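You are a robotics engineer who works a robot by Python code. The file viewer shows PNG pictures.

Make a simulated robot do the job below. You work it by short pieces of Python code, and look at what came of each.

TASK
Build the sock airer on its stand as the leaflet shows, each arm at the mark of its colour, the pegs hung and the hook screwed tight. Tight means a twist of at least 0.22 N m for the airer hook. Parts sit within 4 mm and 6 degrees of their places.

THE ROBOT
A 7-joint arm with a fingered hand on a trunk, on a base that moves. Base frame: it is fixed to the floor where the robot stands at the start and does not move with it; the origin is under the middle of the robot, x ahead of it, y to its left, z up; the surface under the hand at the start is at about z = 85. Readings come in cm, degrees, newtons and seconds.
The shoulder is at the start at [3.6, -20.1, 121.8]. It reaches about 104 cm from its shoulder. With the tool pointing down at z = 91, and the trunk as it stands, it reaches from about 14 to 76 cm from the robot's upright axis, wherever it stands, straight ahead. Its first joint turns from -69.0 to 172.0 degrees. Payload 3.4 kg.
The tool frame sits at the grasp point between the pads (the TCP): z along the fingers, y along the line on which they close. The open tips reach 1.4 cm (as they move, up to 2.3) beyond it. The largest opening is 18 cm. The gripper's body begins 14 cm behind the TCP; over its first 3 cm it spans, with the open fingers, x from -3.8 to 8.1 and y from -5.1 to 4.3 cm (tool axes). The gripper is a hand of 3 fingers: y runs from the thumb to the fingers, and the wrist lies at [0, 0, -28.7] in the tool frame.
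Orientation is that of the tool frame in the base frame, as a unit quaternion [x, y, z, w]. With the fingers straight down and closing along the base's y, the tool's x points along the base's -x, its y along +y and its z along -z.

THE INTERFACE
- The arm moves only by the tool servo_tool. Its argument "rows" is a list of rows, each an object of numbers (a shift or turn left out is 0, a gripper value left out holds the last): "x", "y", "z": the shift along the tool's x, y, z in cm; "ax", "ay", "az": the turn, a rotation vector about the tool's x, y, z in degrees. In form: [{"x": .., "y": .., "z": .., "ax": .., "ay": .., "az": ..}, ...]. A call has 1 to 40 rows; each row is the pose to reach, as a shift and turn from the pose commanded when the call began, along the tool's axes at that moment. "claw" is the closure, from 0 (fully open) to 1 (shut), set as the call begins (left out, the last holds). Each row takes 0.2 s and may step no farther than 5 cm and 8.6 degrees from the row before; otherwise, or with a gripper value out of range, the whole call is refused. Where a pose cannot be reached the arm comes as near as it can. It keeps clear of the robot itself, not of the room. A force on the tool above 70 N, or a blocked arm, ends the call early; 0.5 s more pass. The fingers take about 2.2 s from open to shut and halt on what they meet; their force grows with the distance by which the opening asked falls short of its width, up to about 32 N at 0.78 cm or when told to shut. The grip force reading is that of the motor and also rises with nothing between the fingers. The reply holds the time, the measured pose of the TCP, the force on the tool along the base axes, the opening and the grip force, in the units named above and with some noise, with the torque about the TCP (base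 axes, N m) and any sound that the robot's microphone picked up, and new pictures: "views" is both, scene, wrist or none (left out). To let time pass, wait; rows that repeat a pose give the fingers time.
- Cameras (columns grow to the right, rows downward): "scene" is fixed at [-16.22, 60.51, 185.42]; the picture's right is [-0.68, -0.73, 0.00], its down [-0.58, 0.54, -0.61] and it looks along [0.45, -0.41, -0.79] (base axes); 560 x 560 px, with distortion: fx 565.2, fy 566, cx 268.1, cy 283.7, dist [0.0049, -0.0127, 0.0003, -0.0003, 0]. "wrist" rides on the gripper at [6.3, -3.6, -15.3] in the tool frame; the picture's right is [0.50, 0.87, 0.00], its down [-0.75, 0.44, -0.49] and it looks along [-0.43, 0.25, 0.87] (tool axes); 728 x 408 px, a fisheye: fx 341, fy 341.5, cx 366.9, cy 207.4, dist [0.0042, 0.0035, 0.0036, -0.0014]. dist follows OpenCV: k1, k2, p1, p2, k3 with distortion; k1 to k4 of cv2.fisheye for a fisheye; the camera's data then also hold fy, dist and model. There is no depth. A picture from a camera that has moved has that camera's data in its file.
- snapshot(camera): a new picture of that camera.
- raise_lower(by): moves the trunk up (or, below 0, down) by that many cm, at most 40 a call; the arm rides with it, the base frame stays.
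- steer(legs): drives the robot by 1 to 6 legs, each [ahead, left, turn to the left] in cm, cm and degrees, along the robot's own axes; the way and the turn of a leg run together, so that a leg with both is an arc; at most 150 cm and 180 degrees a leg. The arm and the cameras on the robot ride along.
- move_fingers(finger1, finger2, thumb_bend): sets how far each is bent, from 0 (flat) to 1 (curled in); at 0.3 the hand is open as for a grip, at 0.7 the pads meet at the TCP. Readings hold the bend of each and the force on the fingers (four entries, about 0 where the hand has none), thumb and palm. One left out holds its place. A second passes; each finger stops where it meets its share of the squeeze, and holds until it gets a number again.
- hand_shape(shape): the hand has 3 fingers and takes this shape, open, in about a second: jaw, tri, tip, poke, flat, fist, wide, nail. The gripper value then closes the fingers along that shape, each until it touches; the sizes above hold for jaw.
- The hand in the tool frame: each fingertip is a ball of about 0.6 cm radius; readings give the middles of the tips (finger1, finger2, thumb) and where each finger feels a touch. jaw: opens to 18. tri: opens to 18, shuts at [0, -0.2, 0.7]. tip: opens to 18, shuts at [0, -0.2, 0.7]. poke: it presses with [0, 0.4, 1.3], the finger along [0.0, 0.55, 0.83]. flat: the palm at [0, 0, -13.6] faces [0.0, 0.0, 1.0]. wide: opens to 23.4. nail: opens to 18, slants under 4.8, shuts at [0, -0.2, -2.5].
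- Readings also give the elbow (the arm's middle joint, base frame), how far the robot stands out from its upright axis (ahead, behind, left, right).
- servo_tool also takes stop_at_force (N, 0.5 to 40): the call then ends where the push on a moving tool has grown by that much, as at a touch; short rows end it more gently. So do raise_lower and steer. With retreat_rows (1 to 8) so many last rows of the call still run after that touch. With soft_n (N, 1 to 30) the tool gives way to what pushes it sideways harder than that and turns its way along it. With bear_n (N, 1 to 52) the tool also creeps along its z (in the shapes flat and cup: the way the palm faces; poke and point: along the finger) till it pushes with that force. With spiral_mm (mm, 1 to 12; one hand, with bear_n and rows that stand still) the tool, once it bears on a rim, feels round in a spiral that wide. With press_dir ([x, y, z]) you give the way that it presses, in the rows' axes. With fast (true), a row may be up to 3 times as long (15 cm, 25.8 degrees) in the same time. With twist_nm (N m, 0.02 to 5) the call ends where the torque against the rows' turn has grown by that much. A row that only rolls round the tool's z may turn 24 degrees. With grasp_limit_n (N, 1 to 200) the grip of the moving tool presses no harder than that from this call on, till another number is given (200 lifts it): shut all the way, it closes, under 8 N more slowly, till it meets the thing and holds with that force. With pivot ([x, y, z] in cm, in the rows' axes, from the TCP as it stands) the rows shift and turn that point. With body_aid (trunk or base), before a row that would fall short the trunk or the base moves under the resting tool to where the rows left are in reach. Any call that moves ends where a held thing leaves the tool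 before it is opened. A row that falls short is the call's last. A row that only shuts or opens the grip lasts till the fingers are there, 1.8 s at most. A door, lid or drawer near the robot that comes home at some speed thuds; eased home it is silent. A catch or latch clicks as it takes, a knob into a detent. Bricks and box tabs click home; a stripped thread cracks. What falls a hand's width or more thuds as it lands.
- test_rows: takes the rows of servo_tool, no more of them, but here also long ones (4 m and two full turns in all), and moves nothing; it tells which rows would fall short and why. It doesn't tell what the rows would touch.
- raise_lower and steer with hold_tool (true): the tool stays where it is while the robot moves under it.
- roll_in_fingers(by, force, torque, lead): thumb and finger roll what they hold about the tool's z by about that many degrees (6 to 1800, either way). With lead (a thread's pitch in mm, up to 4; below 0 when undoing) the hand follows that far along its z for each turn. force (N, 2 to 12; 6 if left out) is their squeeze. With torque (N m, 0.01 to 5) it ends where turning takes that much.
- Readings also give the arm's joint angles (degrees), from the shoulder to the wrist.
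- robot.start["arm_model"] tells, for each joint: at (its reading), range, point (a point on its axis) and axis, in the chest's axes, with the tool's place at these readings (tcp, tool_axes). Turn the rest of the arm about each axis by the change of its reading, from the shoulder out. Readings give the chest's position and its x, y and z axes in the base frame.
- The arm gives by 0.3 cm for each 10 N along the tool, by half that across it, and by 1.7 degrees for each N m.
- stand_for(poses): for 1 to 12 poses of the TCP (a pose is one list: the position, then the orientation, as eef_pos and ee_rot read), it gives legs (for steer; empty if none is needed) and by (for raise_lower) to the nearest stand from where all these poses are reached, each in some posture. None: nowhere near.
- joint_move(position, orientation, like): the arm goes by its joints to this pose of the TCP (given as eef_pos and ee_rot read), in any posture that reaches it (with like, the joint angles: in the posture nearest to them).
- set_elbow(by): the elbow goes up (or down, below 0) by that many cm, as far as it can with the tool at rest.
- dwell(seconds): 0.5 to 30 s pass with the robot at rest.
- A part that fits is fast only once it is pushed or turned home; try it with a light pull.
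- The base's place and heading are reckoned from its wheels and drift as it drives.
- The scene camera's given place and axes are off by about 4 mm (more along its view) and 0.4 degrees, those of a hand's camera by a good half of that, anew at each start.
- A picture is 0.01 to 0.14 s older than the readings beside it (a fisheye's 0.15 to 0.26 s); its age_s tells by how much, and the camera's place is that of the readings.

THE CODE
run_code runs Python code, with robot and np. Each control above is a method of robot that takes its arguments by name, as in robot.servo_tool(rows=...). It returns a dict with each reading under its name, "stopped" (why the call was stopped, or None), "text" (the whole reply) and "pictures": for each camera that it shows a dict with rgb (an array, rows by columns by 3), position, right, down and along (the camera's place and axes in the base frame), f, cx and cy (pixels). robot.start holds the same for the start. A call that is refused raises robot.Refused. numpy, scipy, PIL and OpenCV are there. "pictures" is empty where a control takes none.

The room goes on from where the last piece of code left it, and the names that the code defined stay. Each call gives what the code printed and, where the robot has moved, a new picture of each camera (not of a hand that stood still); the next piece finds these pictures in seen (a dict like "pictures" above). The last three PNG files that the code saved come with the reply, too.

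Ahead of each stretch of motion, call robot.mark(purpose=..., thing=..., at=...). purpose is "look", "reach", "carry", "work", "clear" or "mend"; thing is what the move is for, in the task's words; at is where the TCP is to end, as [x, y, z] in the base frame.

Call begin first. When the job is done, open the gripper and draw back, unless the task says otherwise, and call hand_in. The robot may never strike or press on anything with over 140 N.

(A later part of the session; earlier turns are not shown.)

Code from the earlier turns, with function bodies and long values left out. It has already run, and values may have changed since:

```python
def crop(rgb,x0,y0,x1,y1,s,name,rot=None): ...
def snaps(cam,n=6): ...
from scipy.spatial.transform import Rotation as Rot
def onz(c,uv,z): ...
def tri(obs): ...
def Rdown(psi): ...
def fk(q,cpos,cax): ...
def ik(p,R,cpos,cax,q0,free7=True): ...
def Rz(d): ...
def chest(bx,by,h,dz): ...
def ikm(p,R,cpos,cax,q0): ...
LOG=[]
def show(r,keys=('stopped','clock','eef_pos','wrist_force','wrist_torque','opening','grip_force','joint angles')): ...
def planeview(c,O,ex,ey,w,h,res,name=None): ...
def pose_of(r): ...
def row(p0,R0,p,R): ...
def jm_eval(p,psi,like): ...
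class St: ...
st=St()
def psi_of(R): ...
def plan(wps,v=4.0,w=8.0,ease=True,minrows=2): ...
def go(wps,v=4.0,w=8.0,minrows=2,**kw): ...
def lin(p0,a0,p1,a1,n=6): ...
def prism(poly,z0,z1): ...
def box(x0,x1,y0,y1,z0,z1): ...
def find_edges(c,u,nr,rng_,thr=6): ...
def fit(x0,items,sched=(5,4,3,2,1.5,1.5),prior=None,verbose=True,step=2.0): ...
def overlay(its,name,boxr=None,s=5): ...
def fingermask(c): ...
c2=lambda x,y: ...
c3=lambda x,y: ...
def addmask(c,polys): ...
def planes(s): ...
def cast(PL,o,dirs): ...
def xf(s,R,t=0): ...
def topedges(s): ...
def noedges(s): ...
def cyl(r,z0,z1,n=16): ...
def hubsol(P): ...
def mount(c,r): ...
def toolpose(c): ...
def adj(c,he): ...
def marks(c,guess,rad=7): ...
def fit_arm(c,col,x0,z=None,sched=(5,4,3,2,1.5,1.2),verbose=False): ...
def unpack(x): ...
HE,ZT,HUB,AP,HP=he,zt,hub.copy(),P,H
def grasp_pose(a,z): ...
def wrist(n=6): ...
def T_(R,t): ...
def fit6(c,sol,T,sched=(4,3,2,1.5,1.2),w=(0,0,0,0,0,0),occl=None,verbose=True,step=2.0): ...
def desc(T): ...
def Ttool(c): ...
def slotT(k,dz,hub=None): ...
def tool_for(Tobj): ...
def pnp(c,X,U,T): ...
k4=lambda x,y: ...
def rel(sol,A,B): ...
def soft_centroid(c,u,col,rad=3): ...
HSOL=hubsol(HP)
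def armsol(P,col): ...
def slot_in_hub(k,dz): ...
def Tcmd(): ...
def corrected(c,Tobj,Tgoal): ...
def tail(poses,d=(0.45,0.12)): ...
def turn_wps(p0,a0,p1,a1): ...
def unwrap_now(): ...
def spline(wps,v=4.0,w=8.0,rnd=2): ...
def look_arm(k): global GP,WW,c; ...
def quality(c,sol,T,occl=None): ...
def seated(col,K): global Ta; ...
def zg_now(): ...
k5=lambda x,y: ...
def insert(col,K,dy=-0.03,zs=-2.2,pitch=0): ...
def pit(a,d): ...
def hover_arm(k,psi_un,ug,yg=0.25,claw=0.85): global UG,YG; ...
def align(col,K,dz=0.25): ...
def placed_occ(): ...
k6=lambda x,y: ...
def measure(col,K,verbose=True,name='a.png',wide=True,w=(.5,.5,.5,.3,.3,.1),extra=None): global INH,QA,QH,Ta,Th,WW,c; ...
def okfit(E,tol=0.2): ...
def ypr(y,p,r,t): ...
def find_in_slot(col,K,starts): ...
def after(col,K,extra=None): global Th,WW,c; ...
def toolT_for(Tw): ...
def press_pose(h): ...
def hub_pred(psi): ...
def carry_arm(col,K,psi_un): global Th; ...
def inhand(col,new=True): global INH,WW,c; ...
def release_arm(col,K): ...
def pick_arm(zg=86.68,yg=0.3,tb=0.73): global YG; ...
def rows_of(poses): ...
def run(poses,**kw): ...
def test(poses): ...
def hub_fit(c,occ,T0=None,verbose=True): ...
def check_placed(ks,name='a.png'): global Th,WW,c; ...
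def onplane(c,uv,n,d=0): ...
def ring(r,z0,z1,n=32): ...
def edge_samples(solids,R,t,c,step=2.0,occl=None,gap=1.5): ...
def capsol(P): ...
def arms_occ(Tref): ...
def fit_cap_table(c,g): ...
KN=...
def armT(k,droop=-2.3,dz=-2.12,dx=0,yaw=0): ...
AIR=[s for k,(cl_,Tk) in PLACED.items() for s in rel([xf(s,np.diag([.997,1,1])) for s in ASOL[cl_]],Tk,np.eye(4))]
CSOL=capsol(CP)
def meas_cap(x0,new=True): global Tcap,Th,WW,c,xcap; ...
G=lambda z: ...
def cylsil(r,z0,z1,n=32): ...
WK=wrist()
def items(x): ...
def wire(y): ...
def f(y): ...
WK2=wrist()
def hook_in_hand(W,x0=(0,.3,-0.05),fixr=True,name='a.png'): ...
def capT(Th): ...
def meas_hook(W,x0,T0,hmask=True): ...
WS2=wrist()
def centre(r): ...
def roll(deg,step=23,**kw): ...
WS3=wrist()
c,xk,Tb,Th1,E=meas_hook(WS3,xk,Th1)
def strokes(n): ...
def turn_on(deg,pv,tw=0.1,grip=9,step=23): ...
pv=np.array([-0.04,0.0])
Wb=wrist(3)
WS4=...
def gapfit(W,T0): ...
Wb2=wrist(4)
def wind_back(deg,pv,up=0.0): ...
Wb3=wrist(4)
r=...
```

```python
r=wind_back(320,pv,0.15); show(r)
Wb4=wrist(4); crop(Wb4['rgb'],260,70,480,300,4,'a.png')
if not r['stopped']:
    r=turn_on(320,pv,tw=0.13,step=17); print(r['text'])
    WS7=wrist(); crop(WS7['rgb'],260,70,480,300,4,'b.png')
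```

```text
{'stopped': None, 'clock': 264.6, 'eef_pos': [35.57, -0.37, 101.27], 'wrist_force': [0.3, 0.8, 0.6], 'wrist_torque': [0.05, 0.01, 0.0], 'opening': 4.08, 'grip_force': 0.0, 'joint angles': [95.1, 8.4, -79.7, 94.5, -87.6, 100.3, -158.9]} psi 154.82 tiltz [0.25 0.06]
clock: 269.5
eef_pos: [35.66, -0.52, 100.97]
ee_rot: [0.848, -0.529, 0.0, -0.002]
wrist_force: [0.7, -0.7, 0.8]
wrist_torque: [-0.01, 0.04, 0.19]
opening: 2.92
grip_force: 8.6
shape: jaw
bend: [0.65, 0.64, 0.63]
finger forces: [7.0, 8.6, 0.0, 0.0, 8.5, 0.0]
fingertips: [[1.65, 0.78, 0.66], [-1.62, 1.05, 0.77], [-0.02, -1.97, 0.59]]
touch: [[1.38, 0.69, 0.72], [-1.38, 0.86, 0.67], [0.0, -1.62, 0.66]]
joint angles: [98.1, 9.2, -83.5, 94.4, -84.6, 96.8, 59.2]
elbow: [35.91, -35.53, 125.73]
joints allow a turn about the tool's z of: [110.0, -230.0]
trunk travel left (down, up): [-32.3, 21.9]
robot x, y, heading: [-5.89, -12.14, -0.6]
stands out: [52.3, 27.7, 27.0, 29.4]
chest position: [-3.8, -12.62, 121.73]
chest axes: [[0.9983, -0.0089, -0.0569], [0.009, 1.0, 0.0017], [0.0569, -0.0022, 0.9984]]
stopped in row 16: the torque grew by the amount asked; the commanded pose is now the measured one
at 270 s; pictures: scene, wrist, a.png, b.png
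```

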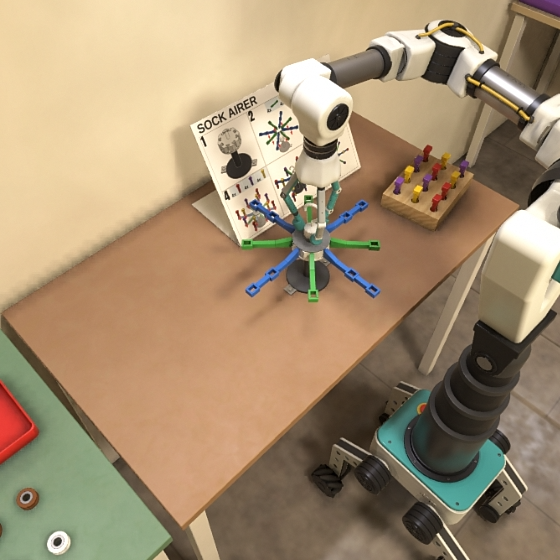

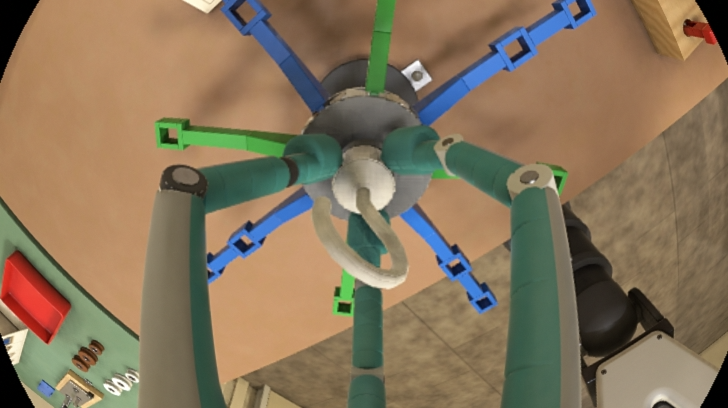

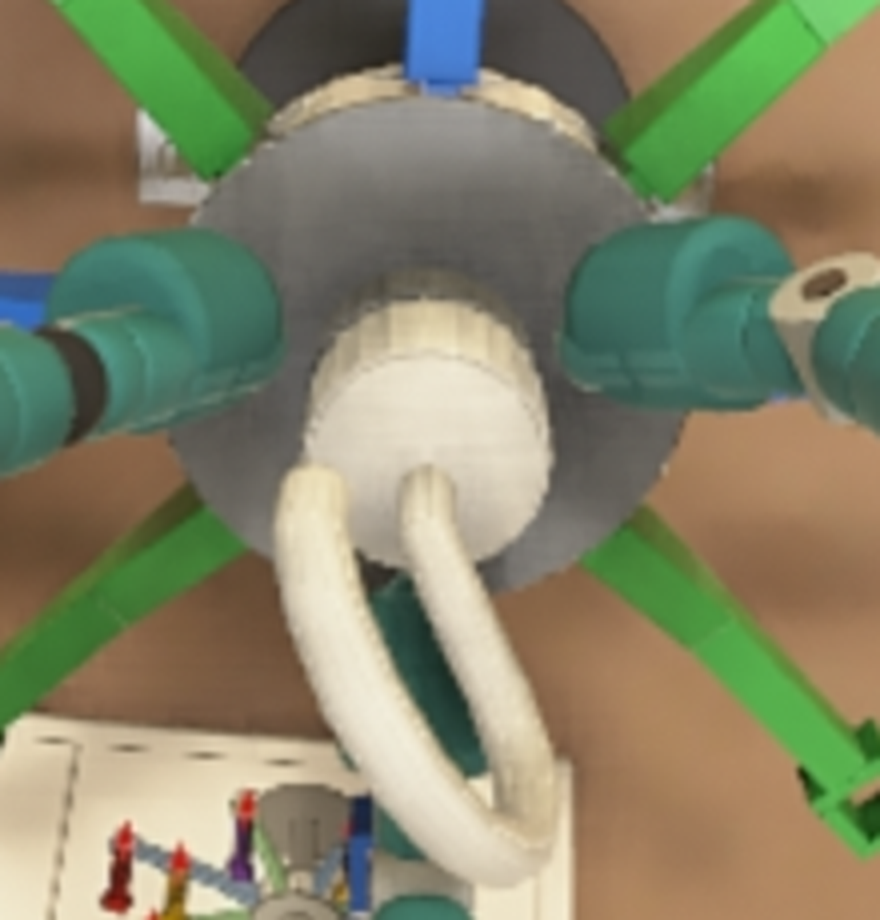

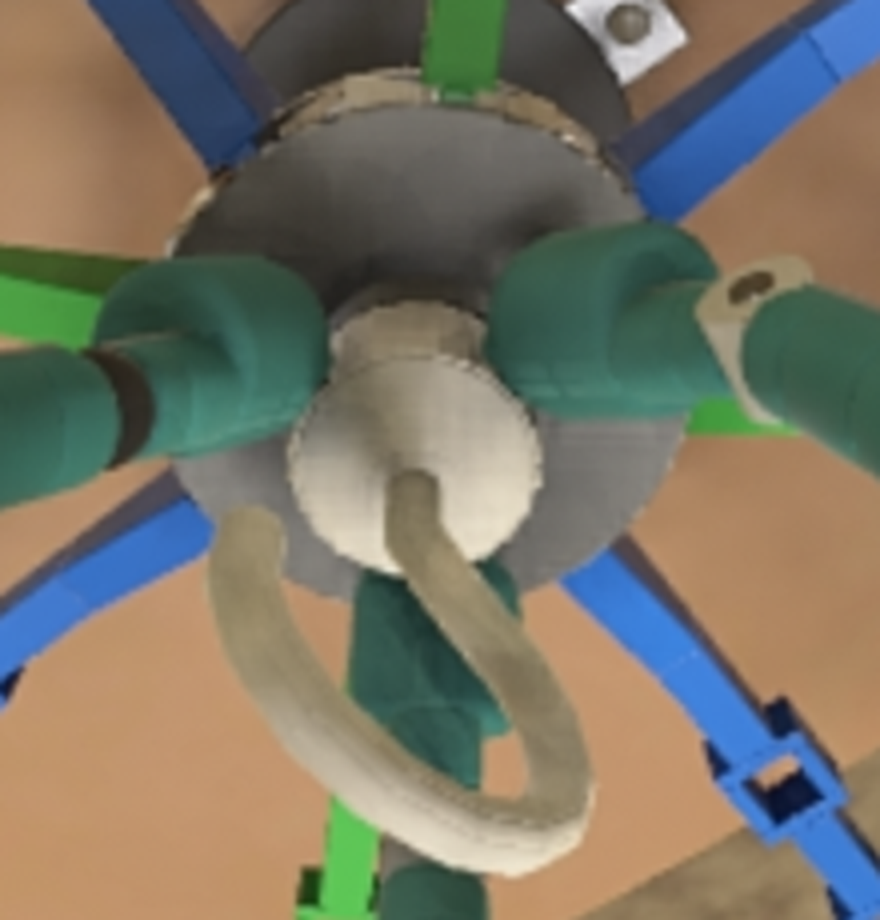

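```python
a=np.arange(1,19)*3.0
r=robot.servo_tool(rows=[{'az':float(x)} for x in a],claw=1.0,grasp_limit_n=14,twist_nm=0.13,pivot=[-0.04,0.,0.]); st.r=r; LOG.append(r); st.p,st.R=pose_of(r); print(r['text']); show(r)
WS8=wrist(); crop(WS8['rgb'],260,70,480,300,4,'b.png')
```

```text
clock: 270.9
eef_pos: [35.64, -0.49, 100.96]
ee_rot: [0.814, -0.581, -0.001, 0.0]
wrist_force: [0.2, 0.2, 0.2]
wrist_torque: [-0.02, 0.06, 0.3]
opening: 2.92
grip_force: 14.0
shape: jaw
bend: [0.65, 0.64, 0.63]
finger forces: [11.6, 13.9, 0.0, 0.0, 14.2, 0.1]
fingertips: [[1.61, 0.66, 0.51], [-1.76, 1.06, 0.73], [-0.02, -1.97, 0.59]]
touch: [[1.29, 0.55, 0.51], [-1.42, 0.77, 0.6], [0.01, -1.62, 0.56]]
joint angles: [98.3, 9.1, -83.8, 94.3, -84.4, 96.7, 66.4]
elbow: [35.69, -35.65, 125.68]
joints allow a turn about the tool's z of: [150.0, -230.0]
trunk travel left (down, up): [-32.3, 21.9]
robot x, y, heading: [-5.89, -12.14, -0.6]
stands out: [52.3, 27.6, 27.0, 29.3]
chest position: [-3.79, -12.65, 121.73]
chest axes: [[0.9983, -0.0088, -0.057], [0.0089, 1.0, 0.002], [0.057, -0.0025, 0.9984]]
stopped in row 4: the torque grew by the amount asked; the commanded pose is now the measured one
{'stopped': 'stopped in row 4: the torque grew by the amount asked; the commanded pose is now the measured one', 'clock': 270.9, 'eef_pos': [35.64, -0.49, 100.96], 'wrist_force': [0.2, 0.2, 0.2], 'wrist_torque': [-0.02, 0.06, 0.3], 'opening': 2.92, 'grip_force': 14.0, 'joint angles': [98.3, 9.1, -83.8, 94.3, -84.4, 96.7, 66.4]} psi -71.04 tiltz [-0.09  0.07]
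at 271 s; pictures: scene, wrist, b.png
```

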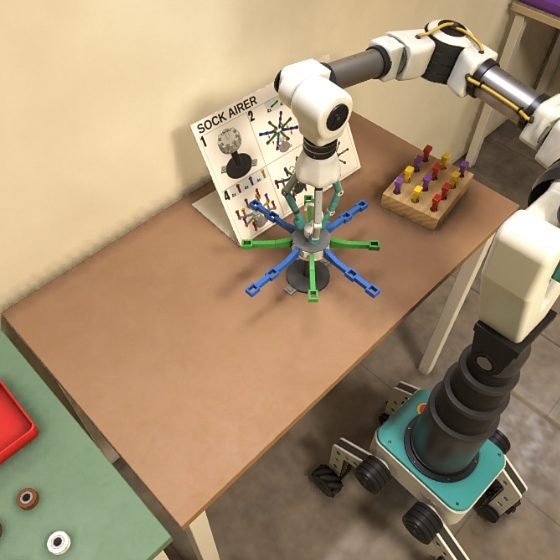

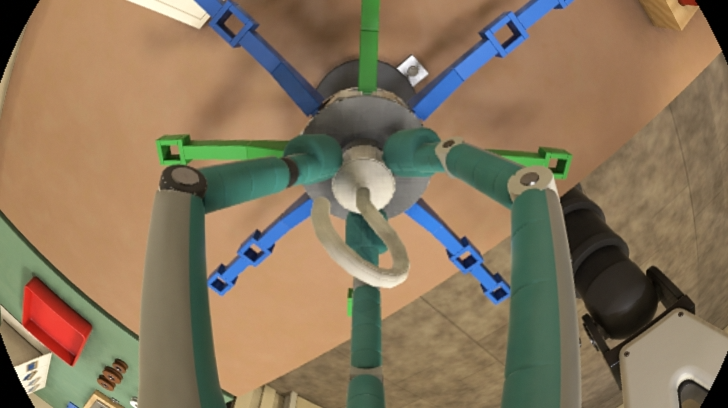

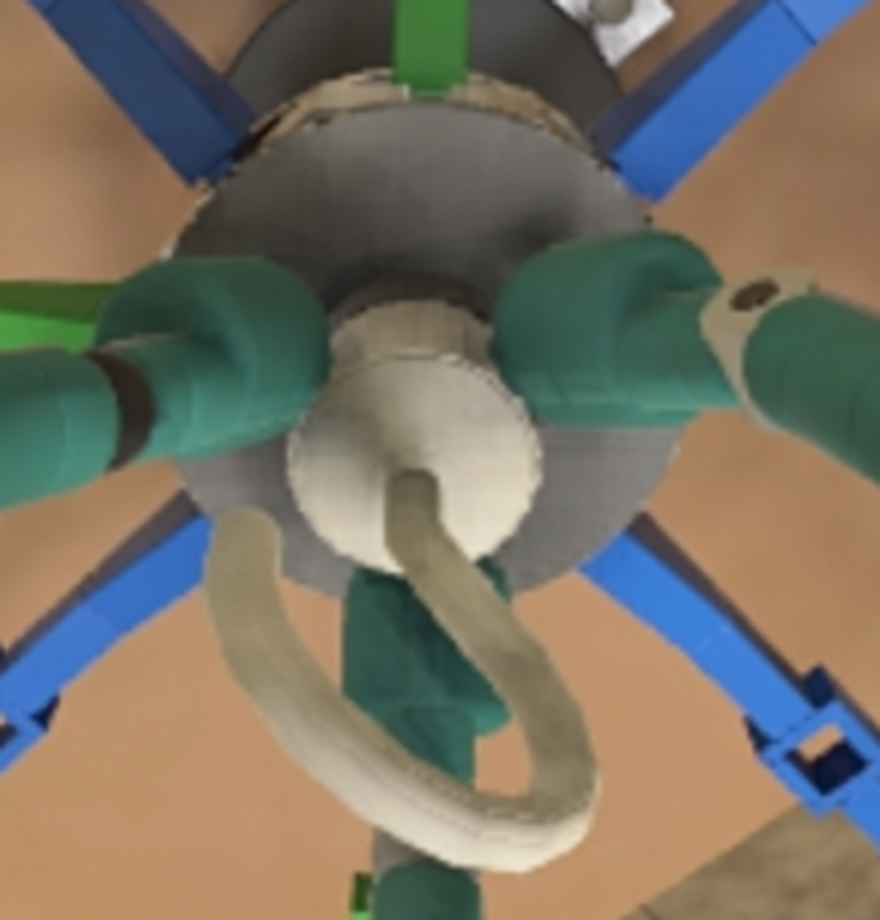

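```python
def air_fit(W,T0,occ=None,extra=None,verbose=True,sol=None):
    c=adj(W,HE); sol=sol or AIR; oc=[noedges(s) for s in CSOL+HSOL]+(occ or [])
    best=None
    for dy in (0,1.2,-1.2):
      for d in ((0,0),(.3,0),(-.3,0),(0,.3),(0,-.3)):
        T=T_(Rz(dy)@T0[:3,:3],T0[:3,3]+[d[0],d[1],0])
        T=fit6(c,sol,T,occl=oc,sched=(5,4,3,2,1.5,1.2),w=(0,0,0,1,1,0),verbose=False); q=quality(c,sol,T,oc)
        if best is None or q>best[0]: best=(q,T)
        if q>0.8: break
      if best[0]>0.8: break
    if verbose: print('airer',desc(best[1]),'q %.2f'%best[0])
    return best[1],best[0]
T0=T_(Rz(0.5),[35.8,-.3,97.85])
for W in (Wb4,WS7,WS8):
    addmask(W,KN); addmask(W,[[(300,200),(430,200),(430,300),(300,300)]]); T,q=air_fit(W,T0)
S11,_=snaps('scene',6); crop(S11['rgb'],280,190,345,265,14,'a.png')
print([l.get('sound') for l in LOG[-10:]], [k for k in st.r.keys()])
```

```text
airer pos [35.863 -0.281 97.85 ] yaw 1.55 pitch 0.12 roll -0.01 q 0.89
airer pos [35.527 -0.484 97.75 ] yaw 3.18 pitch -0.47 roll 0.28 q 0.83
airer pos [35.648 -0.463 97.939] yaw 1.35 pitch 0.03 roll -0.14 q 0.88
[None, None, None, None, None, None, None, None, None, None] ['stopped', 'text', 'clock', 'eef_pos', 'ee_rot', 'wrist_force', 'wrist_torque', 'opening', 'grip_force', 'shape', 'bend', 'finger forces', 'fingertips', 'touch', 'joint angles', 'elbow', "joints allow a turn about the tool's z of", 'trunk travel left (down, up)', 'robot x, y, heading', 'stands out', 'chest position', 'chest axes', 'stopped in row 4', 'pictures']
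at 271 s; pictures: a.png
```

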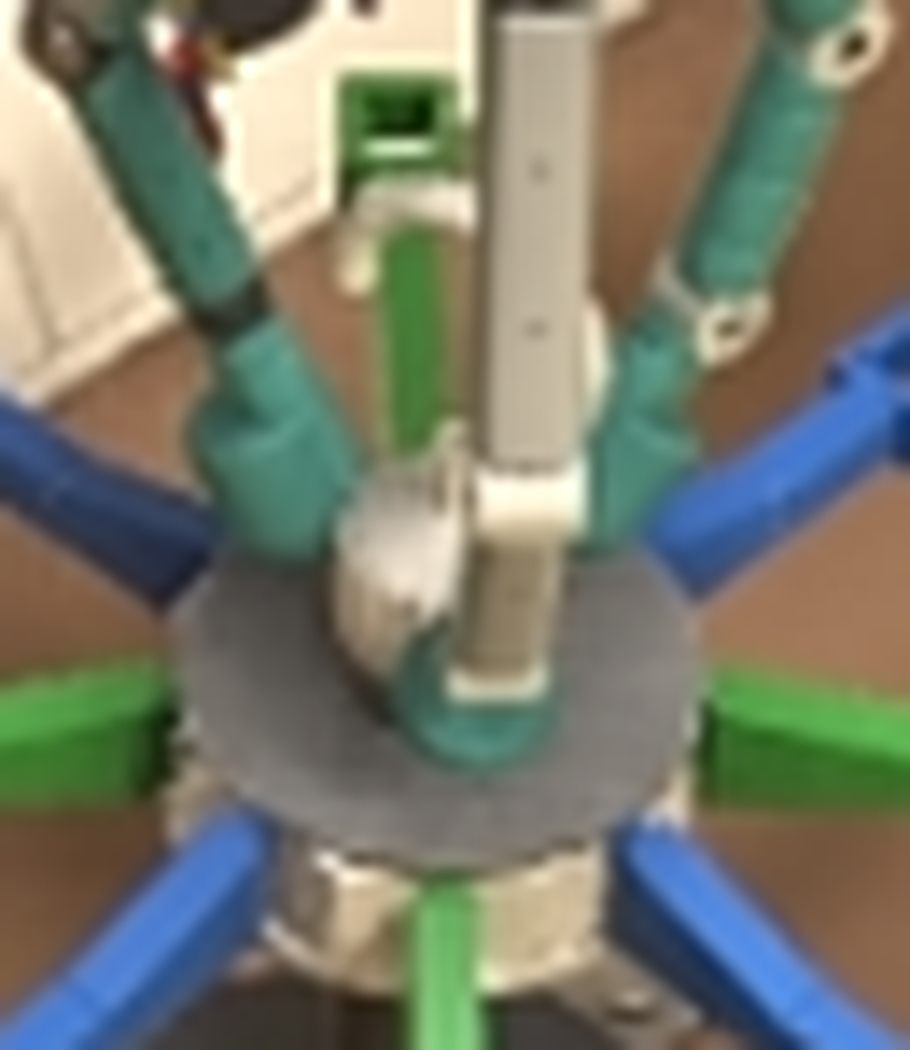

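```python
crop(WK['rgb'],20,10,220,230,5.5,'a.png'); crop(WK2['rgb'],0,60,200,400,3.6,'b.png'); crop(WK['rgb'],160,190,310,310,7,'c.png')
```

```text
at 271 s; pictures: a.png, b.png, c.png
```

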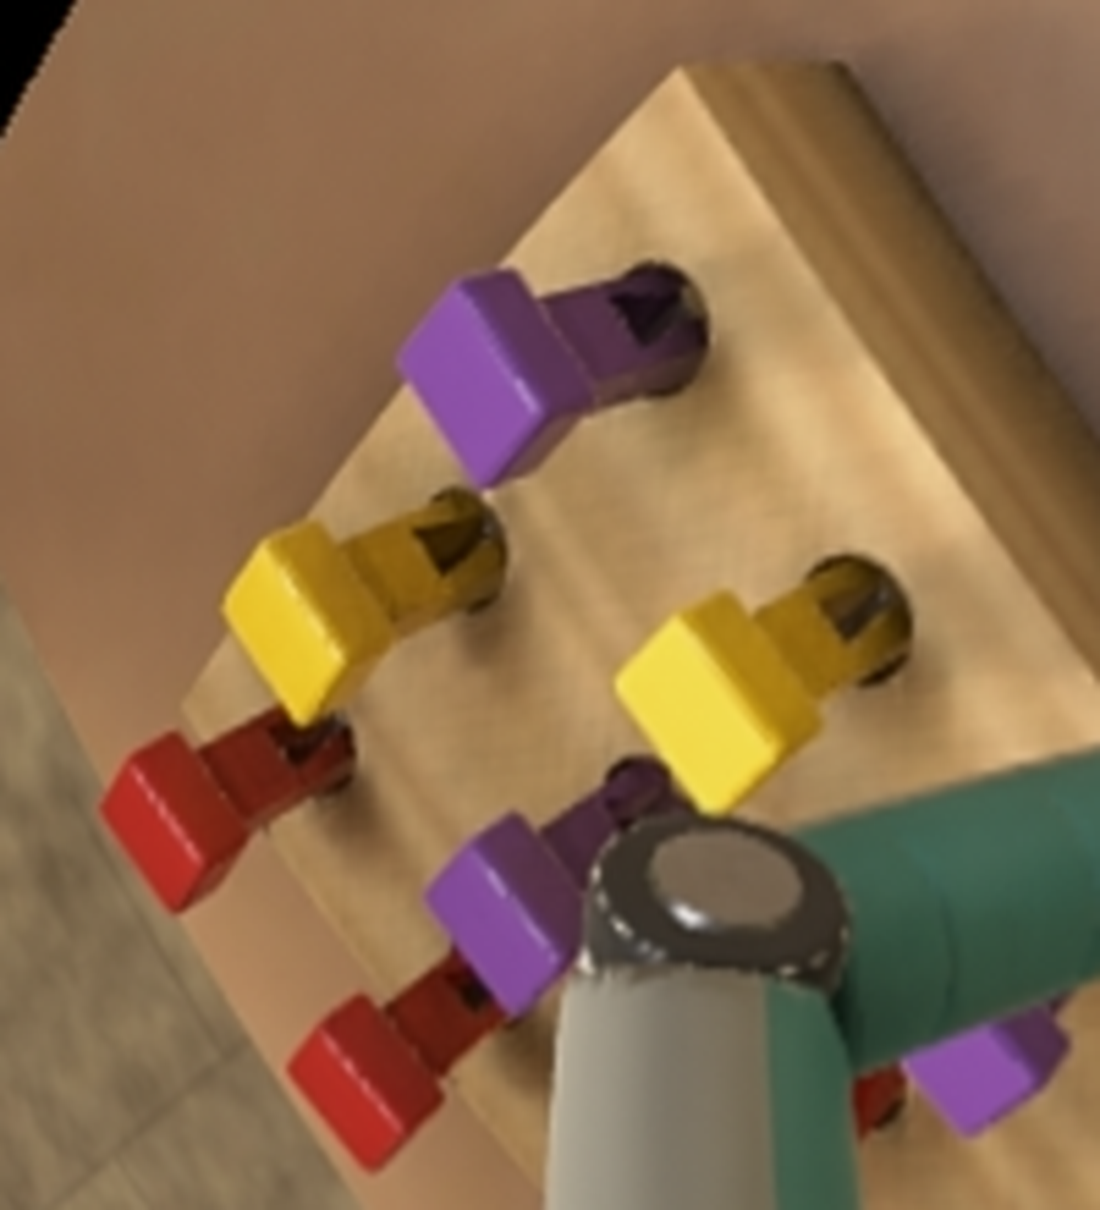

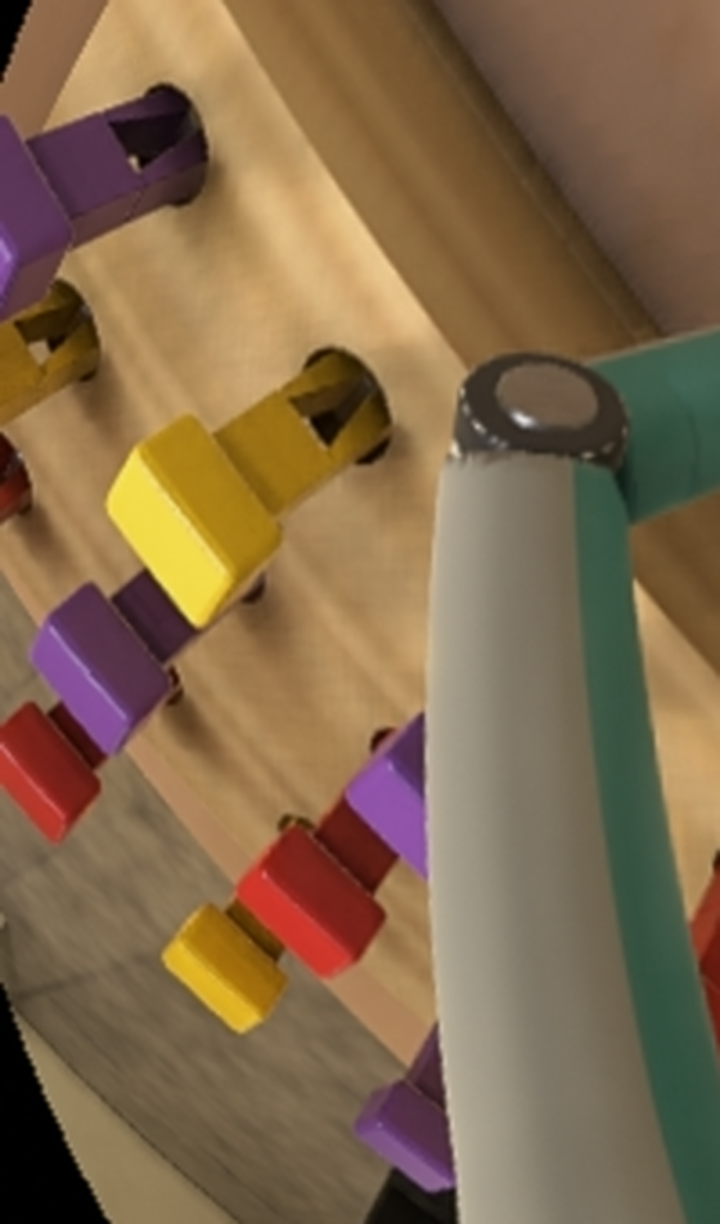

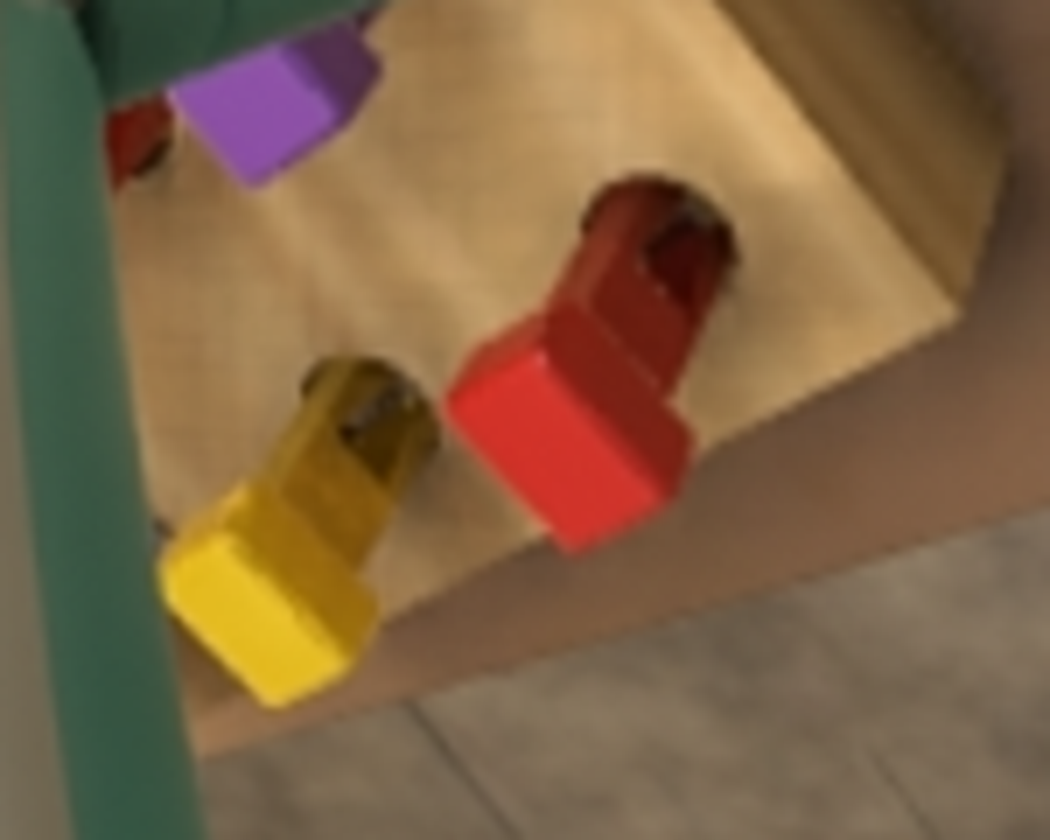

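```python
def px(pts,x0,y0,s): return np.array(pts,float)/s+[x0-.5,y0-.5]
cK=adj(WK,HE); cK2=adj(WK2,HE)
# yellow far row (2nd) corners in both views
a=px([(616,685),(682,615),(785,742),(717,815)],20,10,5.5); b=px([(106,505),(138,443),(230,565),(196,627)],0,60,3.6)
C=np.array([tri([(cK,u),(cK2,v)])[0] for u,v in zip(a,b)]); print(C,np.linalg.norm(C-np.roll(C,1,0),axis=1))
print(tri([(cK,px([(722,590)],20,10,5.5)[0]),(cK2,px([(192,412)],0,60,3.6)[0])]))
print(tri([(cK,px([(822,712)],20,10,5.5)[0]),(cK2,px([(283,532)],0,60,3.6)[0])]))
print('hole',tri([(cK,px([(858,618)],20,10,5.5)[0]),(cK2,px([(345,405)],0,60,3.6)[0])]))
print('corner',tri([(cK,px([(958,315)],160,190,7)[0]),(cK2,(280,287))]))
zt=C[:,2].mean()
heads={'F0':(474,385),'F1':(700,714),'M0':(285,635),'M1':(497,925),'N0':(158,832),'N1':(352,1092)}
for k,v in heads.items(): print(k,onz(cK,px([v],20,10,5.5),zt))
print('F3',onz(cK,px([(560,452)],160,190,7),zt),'M3',onz(cK,px([(250,625)],160,190,7),zt))
```

```text
[[ 37.    -36.707  93.329]
 [ 38.295 -36.419  93.195]
 [ 38.876 -38.333  93.341]
 [ 37.566 -38.683  93.499]] [2.063 1.333 2.006 1.366]
(array([ 38.175, -36.415,  92.114]), [array([0.4 , 0.94]), array([-0.67, -1.32])])
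(array([ 38.809, -38.369,  92.306]), [array([0.71, 1.19]), array([-1.13, -1.67])])
hole (array([ 38.07 , -37.558,  89.548]), [array([0.27, 0.55]), array([-0.42, -0.76])])
corner (array([ 37.789, -54.97 ,  79.214]), [array([0.46, 0.15]), array([-0.56, -0.18])])
F0 [[ 37.109 -32.609  93.341]]
F1 [[ 37.957 -37.513  93.341]]
M0 [[ 32.134 -33.463  93.341]]
M1 [[ 33.08  -38.347  93.341]]
N0 [[ 27.415 -34.299  93.341]]
N1 [[ 28.316 -39.165  93.341]]
F3 [[ 39.636 -47.399  93.341]] M3 [[ 34.629 -48.256  93.341]]
at 271 s; pictures: none, as the robot has not moved
```

```python
PCOL={'F0':'P','F1':'Y','F2':'P','F3':'R','M0':'Y','M1':'P','M2':'R','M3':'Y','N0':'R','N1':'R','N2':'Y','N3':'P'}
o=np.array([37.11,-32.61]); eu=(np.array([39.64,-47.40])-o)/3; ev=(np.array([27.415,-34.3])-o)/2
PEG={}
for i,row in enumerate('FMN'):
    for j in range(4): PEG[row+str(j)]=np.r_[o+eu*j+ev*i,93.33,100.,0,0]
print(np.linalg.norm(eu),np.linalg.norm(ev))
def pegsol(D,L=3.0):
    l,w,h,sl,sw=D[:5]
    return [box(-l/2,l/2,-w/2,w/2,-h,0),box(-sl/2,sl/2,-sw/2,sw/2,-L,-h)]
def pegT(v): return ypr(v[3],v[4],v[5],v[:3])
def shaft_only_vertical(s): n=4; return (s[0],s[1],[(i,n+i) for i in range(n)])
def pegfit_sol(D,L=4.0):
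    a,b=pegsol(D,L); return [a,shaft_only_vertical(b)]
FM=[[(118,160),(180,155),(182,408),(118,408)],[(170,155),(255,135),(262,175),(172,210)],[(245,115),(310,115),(310,170),(245,170)]]
for W in (WK,WK2): addmask(W,FM)
cK=adj(WK,HE); cK2=adj(WK2,HE)
names1=['F0','F1','F3','M0','M1','M3','N0','N1']; names2=['F0','F1','M1','M2','M3']
def occl_for(k,D,T,P=None):
    P=P or PEG; out=[]
    for kk,v in P.items():
        if kk!=k: out+=rel(pegsol(D,4.2),pegT(v),T)
    return out
def items(x):
    D=x[:5]; out=[]; P={k:np.r_[x[9+3*i:11+3*i],x[5],x[11+3*i],0,0] for i,k in enumerate(allk)}
    for k in allk:
        T=pegT(P[k]); 
        if k in names1: out.append((pegfit_sol(D),T[:3,:3],T[:3,3],cK,OC[k]))
        if k in names2: out.append((pegfit_sol(D),T[:3,:3],T[:3,3]+x[6:9],cK2,OC[k]))
    return out
allk=sorted(set(names1+names2)); D0=[2.05,1.4,1.15,1.3,0.9]
OC={k:occl_for(k,D0,pegT(PEG[k])) for k in allk}
x0=np.r_[D0,93.33,0,0,0,np.concatenate([[PEG[k][0],PEG[k][1],100.] for k in allk])]
x=fit(x0,items,sched=(3,2,1.5,1.2),step=1.5,prior=lambda x:x[6:9]*20)
print(x[:9]); 
for i,k in enumerate(allk): print(k,x[9+3*i:12+3*i])
its=items(x); overlay([i for i in its if i[3] is cK],'a.png',(20,40,280,300),4.2); overlay([i for i in its if i[3] is cK2],'b.png',(0,70,140,360),4)
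```

```text
5.001610851626815 4.920597651708581
n 1246 med|e| 0.16 inl 0.90
[ 2.102  1.504  1.108  1.396  0.897 93.309 -0.035 -0.111 -0.   ]
F0 [ 36.976 -32.561  99.636]
F1 [ 37.817 -37.521  99.147]
F3 [ 39.543 -47.448  98.995]
M0 [ 32.038 -33.412 101.232]
M1 [ 32.895 -38.368  98.922]
M2 [ 33.783 -43.308 100.447]
M3 [ 34.577 -48.283  98.974]
N0 [ 27.142 -34.271  99.88 ]
N1 [ 27.998 -39.22  100.341]
at 271 s; pictures: a.png, b.png
```

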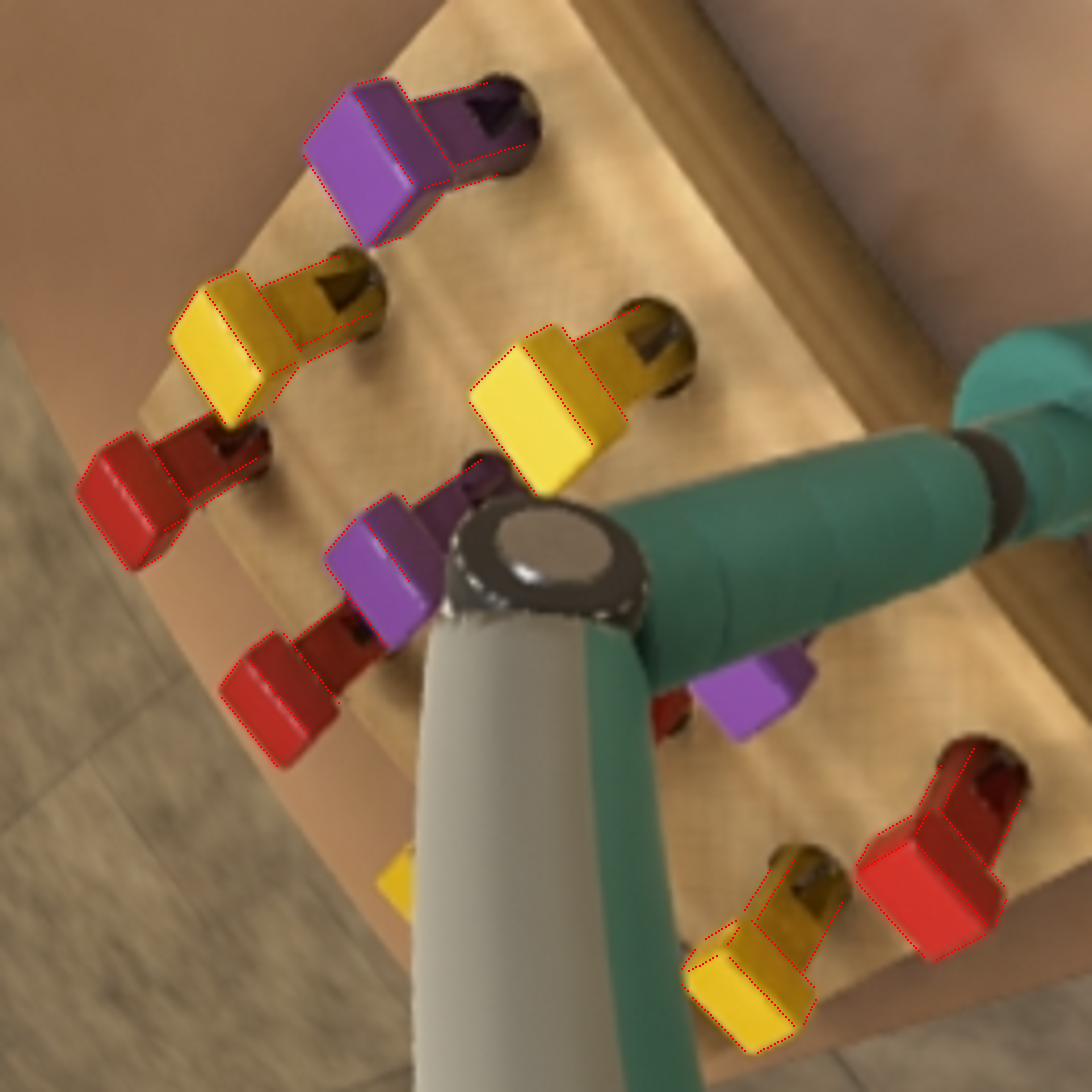

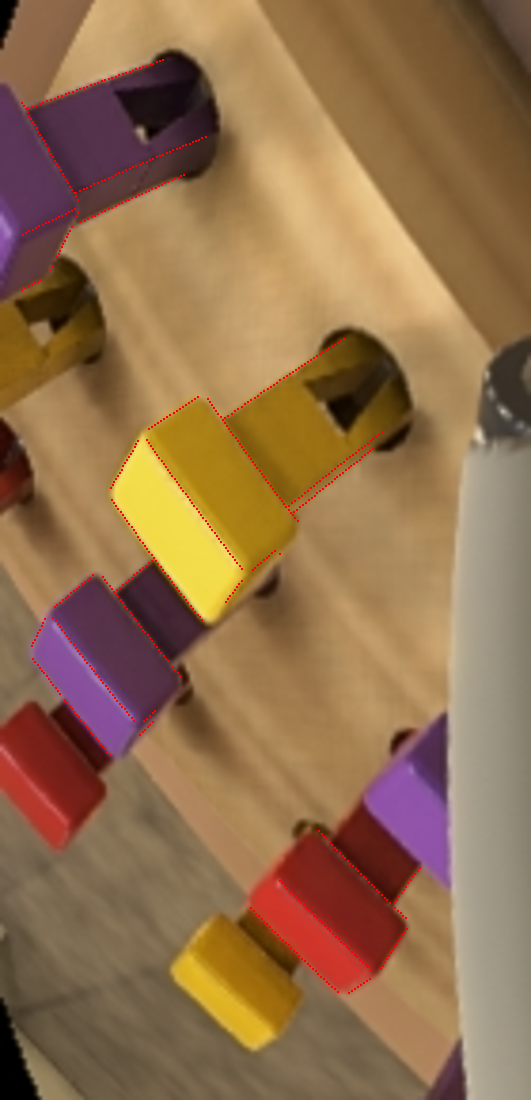

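```python
PD=x[:5].copy(); PZ=x[5]
G=np.array([[1,'FMN'.index(k[0]),int(k[1])] for k in allk],float); XY=np.array([x[9+3*i:11+3*i] for i in range(len(allk))])
cf=np.linalg.lstsq(G,XY,rcond=None)[0]; print(cf,(G@cf-XY).round(2).T)
for k in PEG: PEG[k]=np.r_[np.array([1,'FMN'.index(k[0]),int(k[1])])@cf,PZ,99.7,0,0]
robot.mark(purpose='clear',thing='hook',at=[35.6,-0.5,110.2])
a0=unwrap_now(); p0=st.p.copy(); R0=st.R.copy(); print(a0,p0)
ps=[(p0,R0)]+[(p0+[0,0,d],R0) for d in (0.6,2.8,6.0,8.5,9.4)]
r=run(ps,claw=0.62,stop_at_force=None) if False else run(ps,claw=0.62); show(r)
WT=wrist(); crop(WT['rgb'],260,40,480,270,4,'b.png')
if not r['stopped']:
    robot.mark(purpose='reach',thing='purple peg',at=[37.0,-32.2,93.55])
    ps=spline([((35.9,-8,110.5),Rdown(a0+20)),((36.9,-29,100.5),Rdown(367)),((37.02,-32.22,96.3),Rdown(369.7))],v=4,w=8)
    ps+=[(np.array([37.02,-32.22,z]),Rdown(369.7)) for z in (96.05,96.0)]
    print(len(ps),test(ps))
    if test(ps)=='every row is in reach':
        r=run(ps,claw=0.8); show(r); WP=wrist(); crop(WP['rgb'],240,40,500,300,4,'a.png')
```

```text
[[ 36.971 -32.564]
 [ -4.917  -0.849]
 [  0.852  -4.957]] [[-0.    0.01 -0.02  0.02  0.01 -0.03  0.03 -0.01 -0.01]
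 [-0.   -0.    0.01 -0.   -0.   -0.02 -0.    0.01  0.  ]]
288.96455009735666 [ 35.64  -0.49 100.96]
{'stopped': None, 'clock': 273.7, 'eef_pos': [35.53, -0.43, 110.63], 'wrist_force': [0.6, -0.3, -1.2], 'wrist_torque': [-0.03, 0.01, -0.01], 'opening': 6.83, 'grip_force': 0.1, 'joint angles': [108.7, 8.3, -81.6, 89.6, -74.6, 100.5, 64.9]} psi -71.61 tiltz [-0.03  0.16]
15 every row is in reach
{'stopped': None, 'clock': 277.4, 'eef_pos': [36.71, -32.21, 96.08], 'wrist_force': [-0.5, -0.2, 0.6], 'wrist_torque': [0.01, -0.02, 0.01], 'opening': 3.57, 'grip_force': 0.1, 'joint angles': [91.4, 57.6, -82.7, 116.2, -88.7, 95.9, -41.1]} psi 9.18 tiltz [ 0.13 -0.22]
at 277 s; pictures: scene, wrist, b.png, a.png
```

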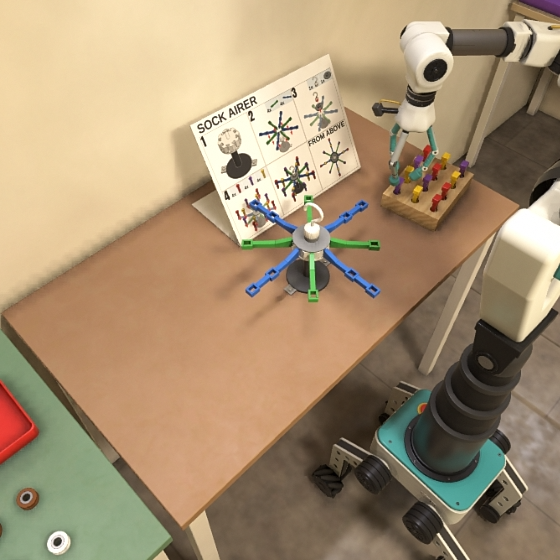

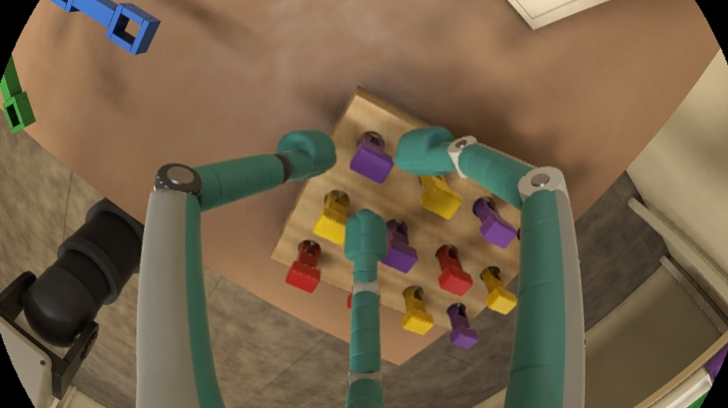

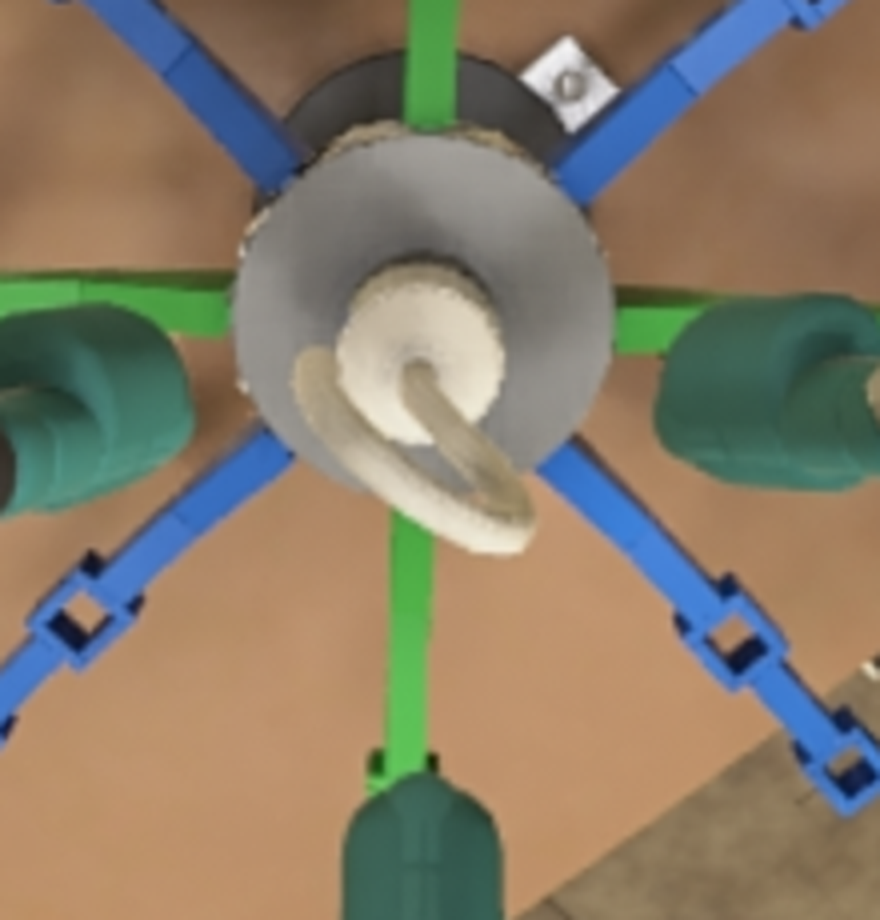

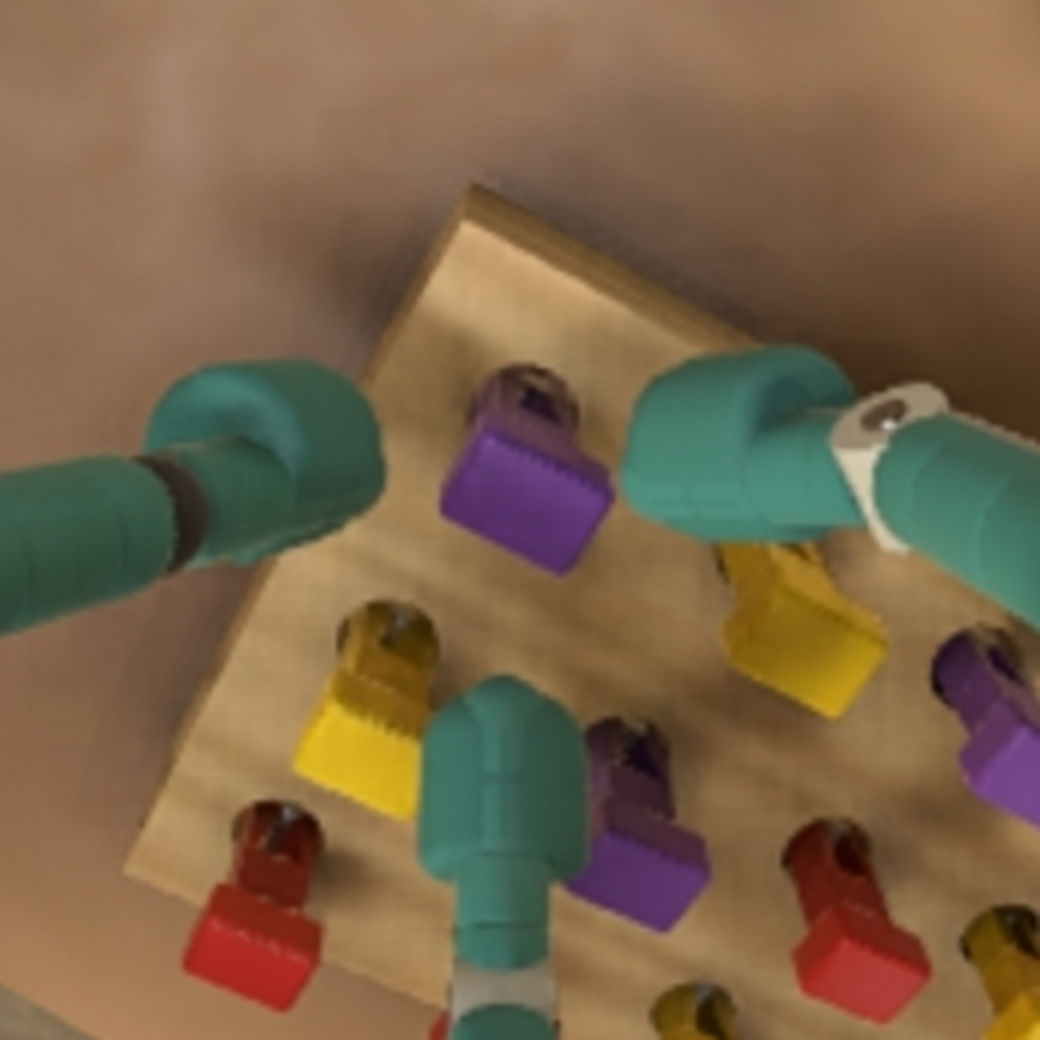

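```python
PF=pegfit_sol(PD,3.6)
LEFT=list(PEG.keys())
def pegmask(W):
    addmask(W,KN); return adj(W,HE)
def grid_fit(W,keys,x0=(0,0,0,0),verbose=True):
    c=pegmask(W); o=np.mean([PEG[k][:3] for k in keys],0)
    sol=[]
    for k in keys: sol+=rel(PF,pegT(PEG[k]),T_(np.eye(3),o))
    best=None
    for d in ((0,0),(.3,0),(-.3,0),(0,.3),(0,-.3)):
        T=fit6(c,sol,T_(np.eye(3),o+[d[0],d[1],0]),w=(0,0,0.5,3,3,0.5),sched=(5,4,3,2,1.5,1.2),verbose=False); q=quality(c,sol,T)
        if best is None or q>best[0]: best=(q,T)
        if q>0.8: break
    q,T=best; M=T@np.linalg.inv(T_(np.eye(3),o))
    if verbose: print('grid shift',(T[:3,3]-o).round(2),desc(T),'q %.2f'%q)
    return c,M,q,(sol,T[:3,:3],T[:3,3],c)
def peg_fit(c,T0,w=(0,0,10,0.7,0.7,0)):
    T=fit6(c,PF,T0,w=w,sched=(2.5,2,1.5,1.2),verbose=False,step=1.0); return T,quality(c,PF,T)
def in_tool(c,T):
    """head centre and peg angles in the tool frame; the nominal peg has its x along tool y, z against tool z"""
    E=np.linalg.inv(Ttool(c))@T; N=np.array([[0,1,0],[1,0,0],[0,0,-1.]]); Rr=N.T@E[:3,:3]
    if Rr[0,0]<0: Rr=Rr@Rz(180)
    return E[:3,3],Rot.from_matrix(Rr).as_euler('ZYX',degrees=True)
c,M,q,it=grid_fit(WP,LEFT); overlay([it],'a.png',(270,110,530,360),4)
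for k in LEFT:
    T,q=peg_fit(c,M@pegT(PEG[k])); print(k,desc(T),'q %.2f'%q,(T[:3,3]-(M@pegT(PEG[k]))[:3,3]).round(2))
T,q=peg_fit(c,M@pegT(PEG['F0'])); print(in_tool(c,T),Ttool(c)[:3,3],st.p)
```

```text
grid shift [-0.13 -0.04 -0.05] pos [ 33.203 -40.89   93.261] yaw -0.31 pitch 0.15 roll 0.29 q 0.67
F0 pos [ 36.767 -32.717  93.035] yaw 99.32 pitch -1.53 roll -5.23 q 0.71 [-0.12 -0.09 -0.26]
F1 pos [ 37.843 -37.237  93.717] yaw 103.29 pitch 7.38 roll 4.90 q 0.64 [0.13 0.35 0.45]
F2 pos [ 38.465 -42.688  93.036] yaw 102.51 pitch 1.31 roll -1.83 q 0.84 [-0.07 -0.14 -0.2 ]
Traceback (most recent call last):
  File "code121", line 18, in peg_fit
    T=fit6(c,PF,T0,w=w,sched=(2.5,2,1.5,1.2),verbose=False,step=1.0); return T,quality(c,PF,T)
  File "code30", line 6, in fit6
    x=fit(np.zeros(6),lambda x:[(sol,*mk(x),c,occl)],sched=sched,prior=lambda x:x*w,verbose=verbose,step=step)
  File "code20", line 87, in fit
    e=f(x,False)
  File "code20", line 85, in f
    return np.concatenate(out)
           ~~~~~~~~~~~~~~^^^^^
ValueError: need at least one array to concatenate
at 277 s; pictures: a.png
```

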